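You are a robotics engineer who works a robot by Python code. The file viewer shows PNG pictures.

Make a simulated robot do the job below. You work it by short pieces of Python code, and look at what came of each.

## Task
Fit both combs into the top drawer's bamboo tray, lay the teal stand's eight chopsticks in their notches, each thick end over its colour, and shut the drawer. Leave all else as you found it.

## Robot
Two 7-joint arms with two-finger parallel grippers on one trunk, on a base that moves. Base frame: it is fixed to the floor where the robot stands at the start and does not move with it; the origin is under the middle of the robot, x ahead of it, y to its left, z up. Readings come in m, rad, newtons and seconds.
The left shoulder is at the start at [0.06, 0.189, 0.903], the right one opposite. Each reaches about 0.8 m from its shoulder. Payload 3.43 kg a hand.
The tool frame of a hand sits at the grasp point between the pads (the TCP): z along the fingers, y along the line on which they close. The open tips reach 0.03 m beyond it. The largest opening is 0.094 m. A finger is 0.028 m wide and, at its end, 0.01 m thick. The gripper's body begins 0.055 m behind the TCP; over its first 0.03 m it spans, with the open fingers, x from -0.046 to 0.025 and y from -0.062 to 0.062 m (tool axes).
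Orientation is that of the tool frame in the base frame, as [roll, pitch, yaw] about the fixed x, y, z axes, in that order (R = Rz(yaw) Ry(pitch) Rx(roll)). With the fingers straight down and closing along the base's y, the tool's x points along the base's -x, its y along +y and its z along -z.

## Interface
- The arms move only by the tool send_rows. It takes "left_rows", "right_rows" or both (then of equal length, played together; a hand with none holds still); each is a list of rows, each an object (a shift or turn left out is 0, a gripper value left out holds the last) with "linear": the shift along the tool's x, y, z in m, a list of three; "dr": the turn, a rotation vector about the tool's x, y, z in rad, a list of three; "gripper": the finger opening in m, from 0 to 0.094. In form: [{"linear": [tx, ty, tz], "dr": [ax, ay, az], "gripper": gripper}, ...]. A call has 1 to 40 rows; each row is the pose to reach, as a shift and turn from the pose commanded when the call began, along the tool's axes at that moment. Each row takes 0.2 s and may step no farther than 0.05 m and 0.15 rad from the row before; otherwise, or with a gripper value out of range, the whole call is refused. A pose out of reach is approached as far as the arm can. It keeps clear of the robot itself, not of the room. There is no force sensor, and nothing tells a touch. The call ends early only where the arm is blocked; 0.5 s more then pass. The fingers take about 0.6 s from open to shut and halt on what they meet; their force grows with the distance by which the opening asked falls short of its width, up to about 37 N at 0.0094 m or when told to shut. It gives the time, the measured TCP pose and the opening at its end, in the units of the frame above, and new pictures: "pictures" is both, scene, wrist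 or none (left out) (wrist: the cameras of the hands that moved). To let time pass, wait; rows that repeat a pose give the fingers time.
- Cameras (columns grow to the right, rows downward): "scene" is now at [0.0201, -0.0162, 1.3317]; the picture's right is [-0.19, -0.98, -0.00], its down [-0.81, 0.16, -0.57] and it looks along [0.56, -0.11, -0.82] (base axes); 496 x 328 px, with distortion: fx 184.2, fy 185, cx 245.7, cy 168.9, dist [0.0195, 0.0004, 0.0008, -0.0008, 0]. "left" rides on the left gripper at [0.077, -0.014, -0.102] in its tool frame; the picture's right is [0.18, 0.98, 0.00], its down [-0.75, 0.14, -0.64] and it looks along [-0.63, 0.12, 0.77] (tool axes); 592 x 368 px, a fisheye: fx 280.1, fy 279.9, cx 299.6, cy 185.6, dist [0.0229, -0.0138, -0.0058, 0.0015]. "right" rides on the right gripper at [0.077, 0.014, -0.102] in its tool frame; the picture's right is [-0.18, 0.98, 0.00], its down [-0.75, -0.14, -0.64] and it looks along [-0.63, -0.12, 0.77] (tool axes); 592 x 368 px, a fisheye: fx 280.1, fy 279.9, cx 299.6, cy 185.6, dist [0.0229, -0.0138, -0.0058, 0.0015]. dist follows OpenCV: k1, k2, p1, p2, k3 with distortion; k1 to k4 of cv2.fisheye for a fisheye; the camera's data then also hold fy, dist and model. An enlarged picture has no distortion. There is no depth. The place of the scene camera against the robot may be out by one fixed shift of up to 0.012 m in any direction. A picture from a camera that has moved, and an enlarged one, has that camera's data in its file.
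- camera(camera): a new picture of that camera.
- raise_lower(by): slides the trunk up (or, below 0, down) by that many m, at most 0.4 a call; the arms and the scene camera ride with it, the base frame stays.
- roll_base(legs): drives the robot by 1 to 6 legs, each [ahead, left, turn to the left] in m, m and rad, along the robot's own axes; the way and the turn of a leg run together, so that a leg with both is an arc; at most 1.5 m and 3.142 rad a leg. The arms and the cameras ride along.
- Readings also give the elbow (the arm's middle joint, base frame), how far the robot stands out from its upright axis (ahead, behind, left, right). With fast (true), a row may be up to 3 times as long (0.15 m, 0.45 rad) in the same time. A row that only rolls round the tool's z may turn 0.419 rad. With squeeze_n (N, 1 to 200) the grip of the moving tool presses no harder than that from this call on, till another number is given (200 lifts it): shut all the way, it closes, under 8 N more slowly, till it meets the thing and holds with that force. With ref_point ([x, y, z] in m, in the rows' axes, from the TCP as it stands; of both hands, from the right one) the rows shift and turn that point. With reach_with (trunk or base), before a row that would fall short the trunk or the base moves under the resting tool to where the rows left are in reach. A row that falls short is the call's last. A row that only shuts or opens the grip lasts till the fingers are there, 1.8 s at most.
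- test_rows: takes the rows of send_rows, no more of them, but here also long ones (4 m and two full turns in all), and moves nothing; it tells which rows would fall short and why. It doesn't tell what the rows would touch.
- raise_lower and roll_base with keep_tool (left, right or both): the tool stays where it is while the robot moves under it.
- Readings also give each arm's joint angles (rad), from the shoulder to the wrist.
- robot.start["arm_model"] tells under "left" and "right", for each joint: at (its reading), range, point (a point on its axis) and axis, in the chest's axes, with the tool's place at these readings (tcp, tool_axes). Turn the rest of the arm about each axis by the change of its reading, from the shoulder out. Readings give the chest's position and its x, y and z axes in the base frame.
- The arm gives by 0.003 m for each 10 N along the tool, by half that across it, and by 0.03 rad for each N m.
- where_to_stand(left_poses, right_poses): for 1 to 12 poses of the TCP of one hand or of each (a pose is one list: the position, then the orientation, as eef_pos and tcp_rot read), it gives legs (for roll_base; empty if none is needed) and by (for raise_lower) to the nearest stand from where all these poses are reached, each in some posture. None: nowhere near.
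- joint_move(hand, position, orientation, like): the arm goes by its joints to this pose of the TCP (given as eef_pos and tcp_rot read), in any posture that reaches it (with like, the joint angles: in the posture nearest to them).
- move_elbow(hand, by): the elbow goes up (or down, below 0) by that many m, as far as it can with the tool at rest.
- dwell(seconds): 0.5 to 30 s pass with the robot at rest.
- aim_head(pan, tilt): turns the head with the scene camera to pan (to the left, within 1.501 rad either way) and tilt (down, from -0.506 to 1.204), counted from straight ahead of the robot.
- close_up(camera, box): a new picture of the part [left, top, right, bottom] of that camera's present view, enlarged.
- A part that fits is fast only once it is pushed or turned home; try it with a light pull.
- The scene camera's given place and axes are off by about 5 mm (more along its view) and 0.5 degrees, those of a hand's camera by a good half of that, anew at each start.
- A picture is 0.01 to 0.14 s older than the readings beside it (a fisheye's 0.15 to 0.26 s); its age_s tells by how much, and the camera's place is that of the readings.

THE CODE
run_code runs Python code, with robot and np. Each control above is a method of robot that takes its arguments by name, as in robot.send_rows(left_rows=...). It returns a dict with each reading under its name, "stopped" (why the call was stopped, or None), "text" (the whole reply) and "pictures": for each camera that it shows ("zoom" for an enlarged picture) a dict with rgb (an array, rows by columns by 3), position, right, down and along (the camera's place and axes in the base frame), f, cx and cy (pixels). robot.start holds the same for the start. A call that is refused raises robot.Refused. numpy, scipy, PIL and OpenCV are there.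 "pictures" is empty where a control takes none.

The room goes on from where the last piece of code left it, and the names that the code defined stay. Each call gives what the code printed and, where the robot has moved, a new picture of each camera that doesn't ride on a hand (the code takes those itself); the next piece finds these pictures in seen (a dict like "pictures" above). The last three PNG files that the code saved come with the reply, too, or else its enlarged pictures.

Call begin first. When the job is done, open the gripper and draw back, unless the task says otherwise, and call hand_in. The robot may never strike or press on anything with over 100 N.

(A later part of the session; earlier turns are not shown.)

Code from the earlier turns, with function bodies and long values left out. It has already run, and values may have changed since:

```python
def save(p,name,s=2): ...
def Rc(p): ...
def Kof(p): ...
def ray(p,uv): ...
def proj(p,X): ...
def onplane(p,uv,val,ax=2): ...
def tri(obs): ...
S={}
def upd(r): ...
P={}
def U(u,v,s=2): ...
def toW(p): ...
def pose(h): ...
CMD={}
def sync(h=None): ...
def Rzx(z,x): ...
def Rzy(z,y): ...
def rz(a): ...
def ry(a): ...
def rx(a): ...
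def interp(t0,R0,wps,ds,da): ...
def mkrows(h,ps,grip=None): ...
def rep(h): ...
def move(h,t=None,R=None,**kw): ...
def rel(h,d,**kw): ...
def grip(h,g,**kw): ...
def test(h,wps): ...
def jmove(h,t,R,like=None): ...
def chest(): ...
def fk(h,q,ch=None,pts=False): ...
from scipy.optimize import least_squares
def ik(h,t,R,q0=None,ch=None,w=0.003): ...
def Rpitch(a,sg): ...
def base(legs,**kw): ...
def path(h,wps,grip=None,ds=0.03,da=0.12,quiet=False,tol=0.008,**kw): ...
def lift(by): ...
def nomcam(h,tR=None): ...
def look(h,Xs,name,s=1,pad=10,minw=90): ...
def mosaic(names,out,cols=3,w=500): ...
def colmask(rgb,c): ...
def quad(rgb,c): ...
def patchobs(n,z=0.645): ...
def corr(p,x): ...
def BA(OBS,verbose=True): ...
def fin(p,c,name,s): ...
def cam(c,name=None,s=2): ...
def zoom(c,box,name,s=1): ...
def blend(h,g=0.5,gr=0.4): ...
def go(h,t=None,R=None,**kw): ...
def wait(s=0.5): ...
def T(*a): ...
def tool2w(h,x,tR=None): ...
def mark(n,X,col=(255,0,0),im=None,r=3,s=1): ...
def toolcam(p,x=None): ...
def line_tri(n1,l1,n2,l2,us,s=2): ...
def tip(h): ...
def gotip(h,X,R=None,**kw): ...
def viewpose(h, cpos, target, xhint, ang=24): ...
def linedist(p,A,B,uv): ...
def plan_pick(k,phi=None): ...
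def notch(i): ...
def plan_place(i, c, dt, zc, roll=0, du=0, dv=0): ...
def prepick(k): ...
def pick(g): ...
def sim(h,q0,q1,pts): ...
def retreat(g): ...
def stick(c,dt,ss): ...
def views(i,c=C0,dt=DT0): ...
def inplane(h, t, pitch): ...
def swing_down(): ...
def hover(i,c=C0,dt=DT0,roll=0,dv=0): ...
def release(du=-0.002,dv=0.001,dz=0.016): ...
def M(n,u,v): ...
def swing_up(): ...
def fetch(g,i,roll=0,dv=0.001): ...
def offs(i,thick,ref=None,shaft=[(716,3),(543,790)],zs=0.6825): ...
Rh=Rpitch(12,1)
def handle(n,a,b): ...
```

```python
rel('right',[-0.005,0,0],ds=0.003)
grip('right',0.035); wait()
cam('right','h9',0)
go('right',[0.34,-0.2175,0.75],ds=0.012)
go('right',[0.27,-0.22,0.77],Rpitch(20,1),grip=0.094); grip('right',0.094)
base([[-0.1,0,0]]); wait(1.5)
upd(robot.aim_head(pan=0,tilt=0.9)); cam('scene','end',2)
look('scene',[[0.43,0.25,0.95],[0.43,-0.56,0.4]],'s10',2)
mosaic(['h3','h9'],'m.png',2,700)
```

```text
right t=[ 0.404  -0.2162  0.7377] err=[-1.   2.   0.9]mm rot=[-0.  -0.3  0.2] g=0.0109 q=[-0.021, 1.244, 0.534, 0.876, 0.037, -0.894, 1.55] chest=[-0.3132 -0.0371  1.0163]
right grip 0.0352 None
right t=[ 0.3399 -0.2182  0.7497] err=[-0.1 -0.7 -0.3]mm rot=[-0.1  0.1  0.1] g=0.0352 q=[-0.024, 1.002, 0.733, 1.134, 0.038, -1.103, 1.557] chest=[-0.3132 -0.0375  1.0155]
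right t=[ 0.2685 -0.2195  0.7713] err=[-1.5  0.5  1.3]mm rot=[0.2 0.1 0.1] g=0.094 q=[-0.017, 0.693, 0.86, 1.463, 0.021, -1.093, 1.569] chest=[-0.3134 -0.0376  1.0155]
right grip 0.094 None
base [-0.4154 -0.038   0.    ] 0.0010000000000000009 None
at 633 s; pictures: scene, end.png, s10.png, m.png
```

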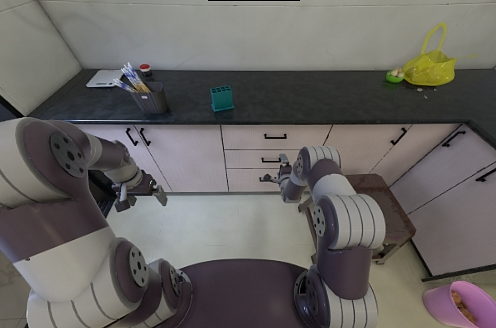

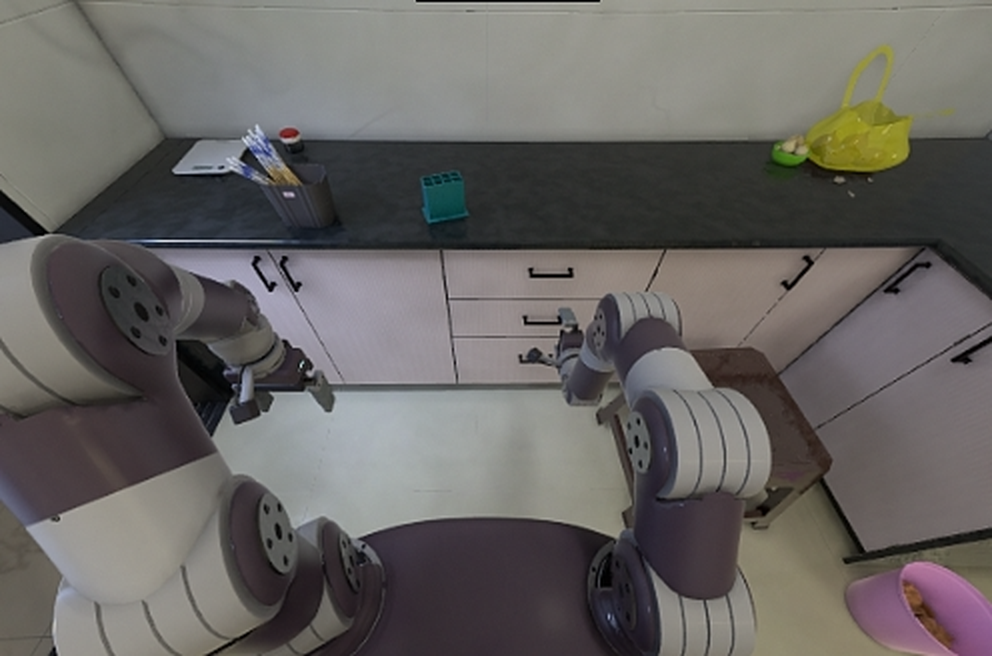

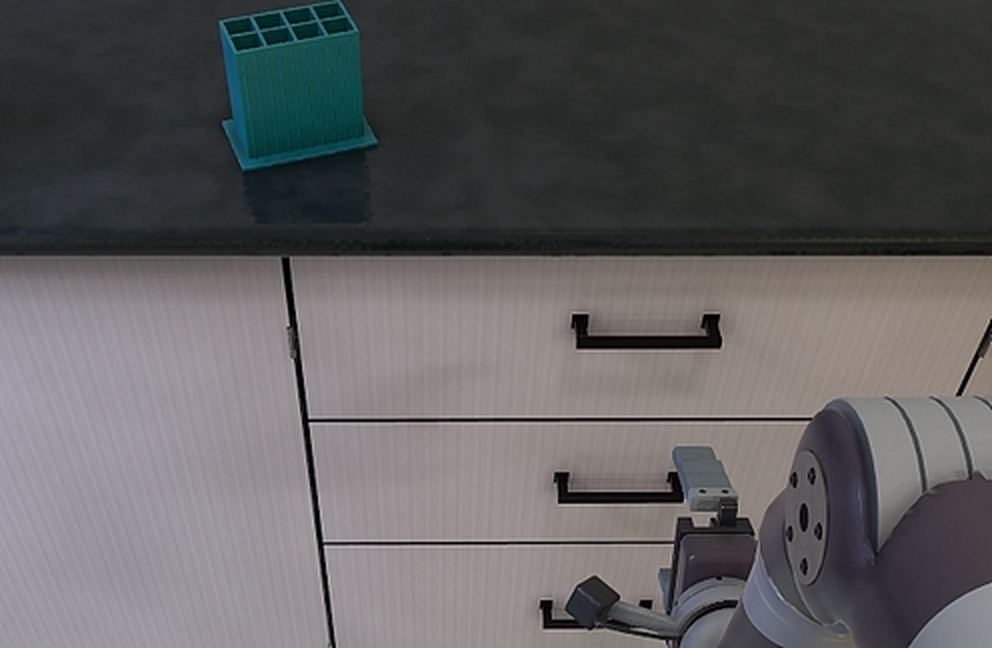

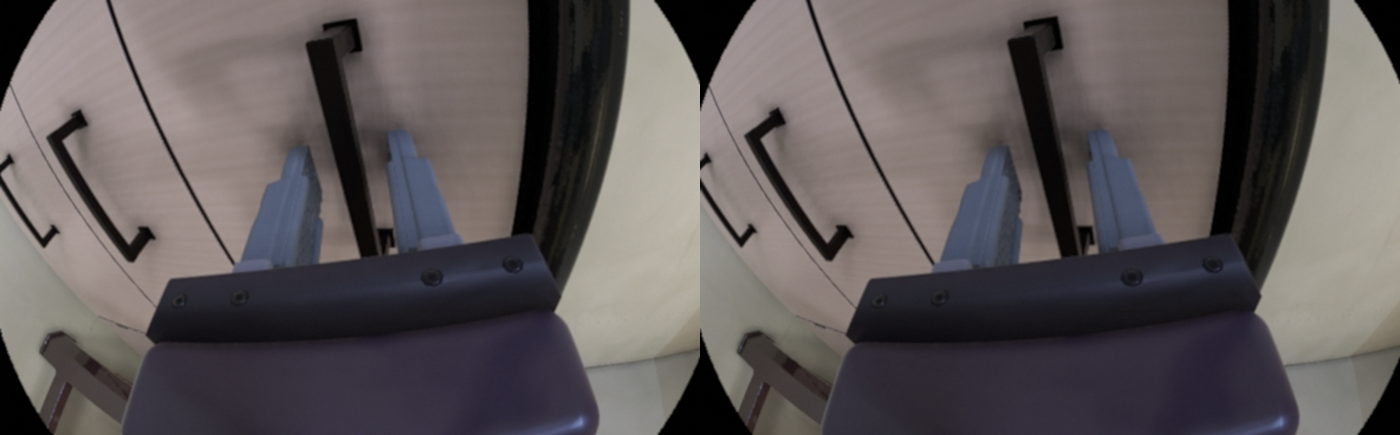

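Request:
hand_in()

```text
Handed in.
```

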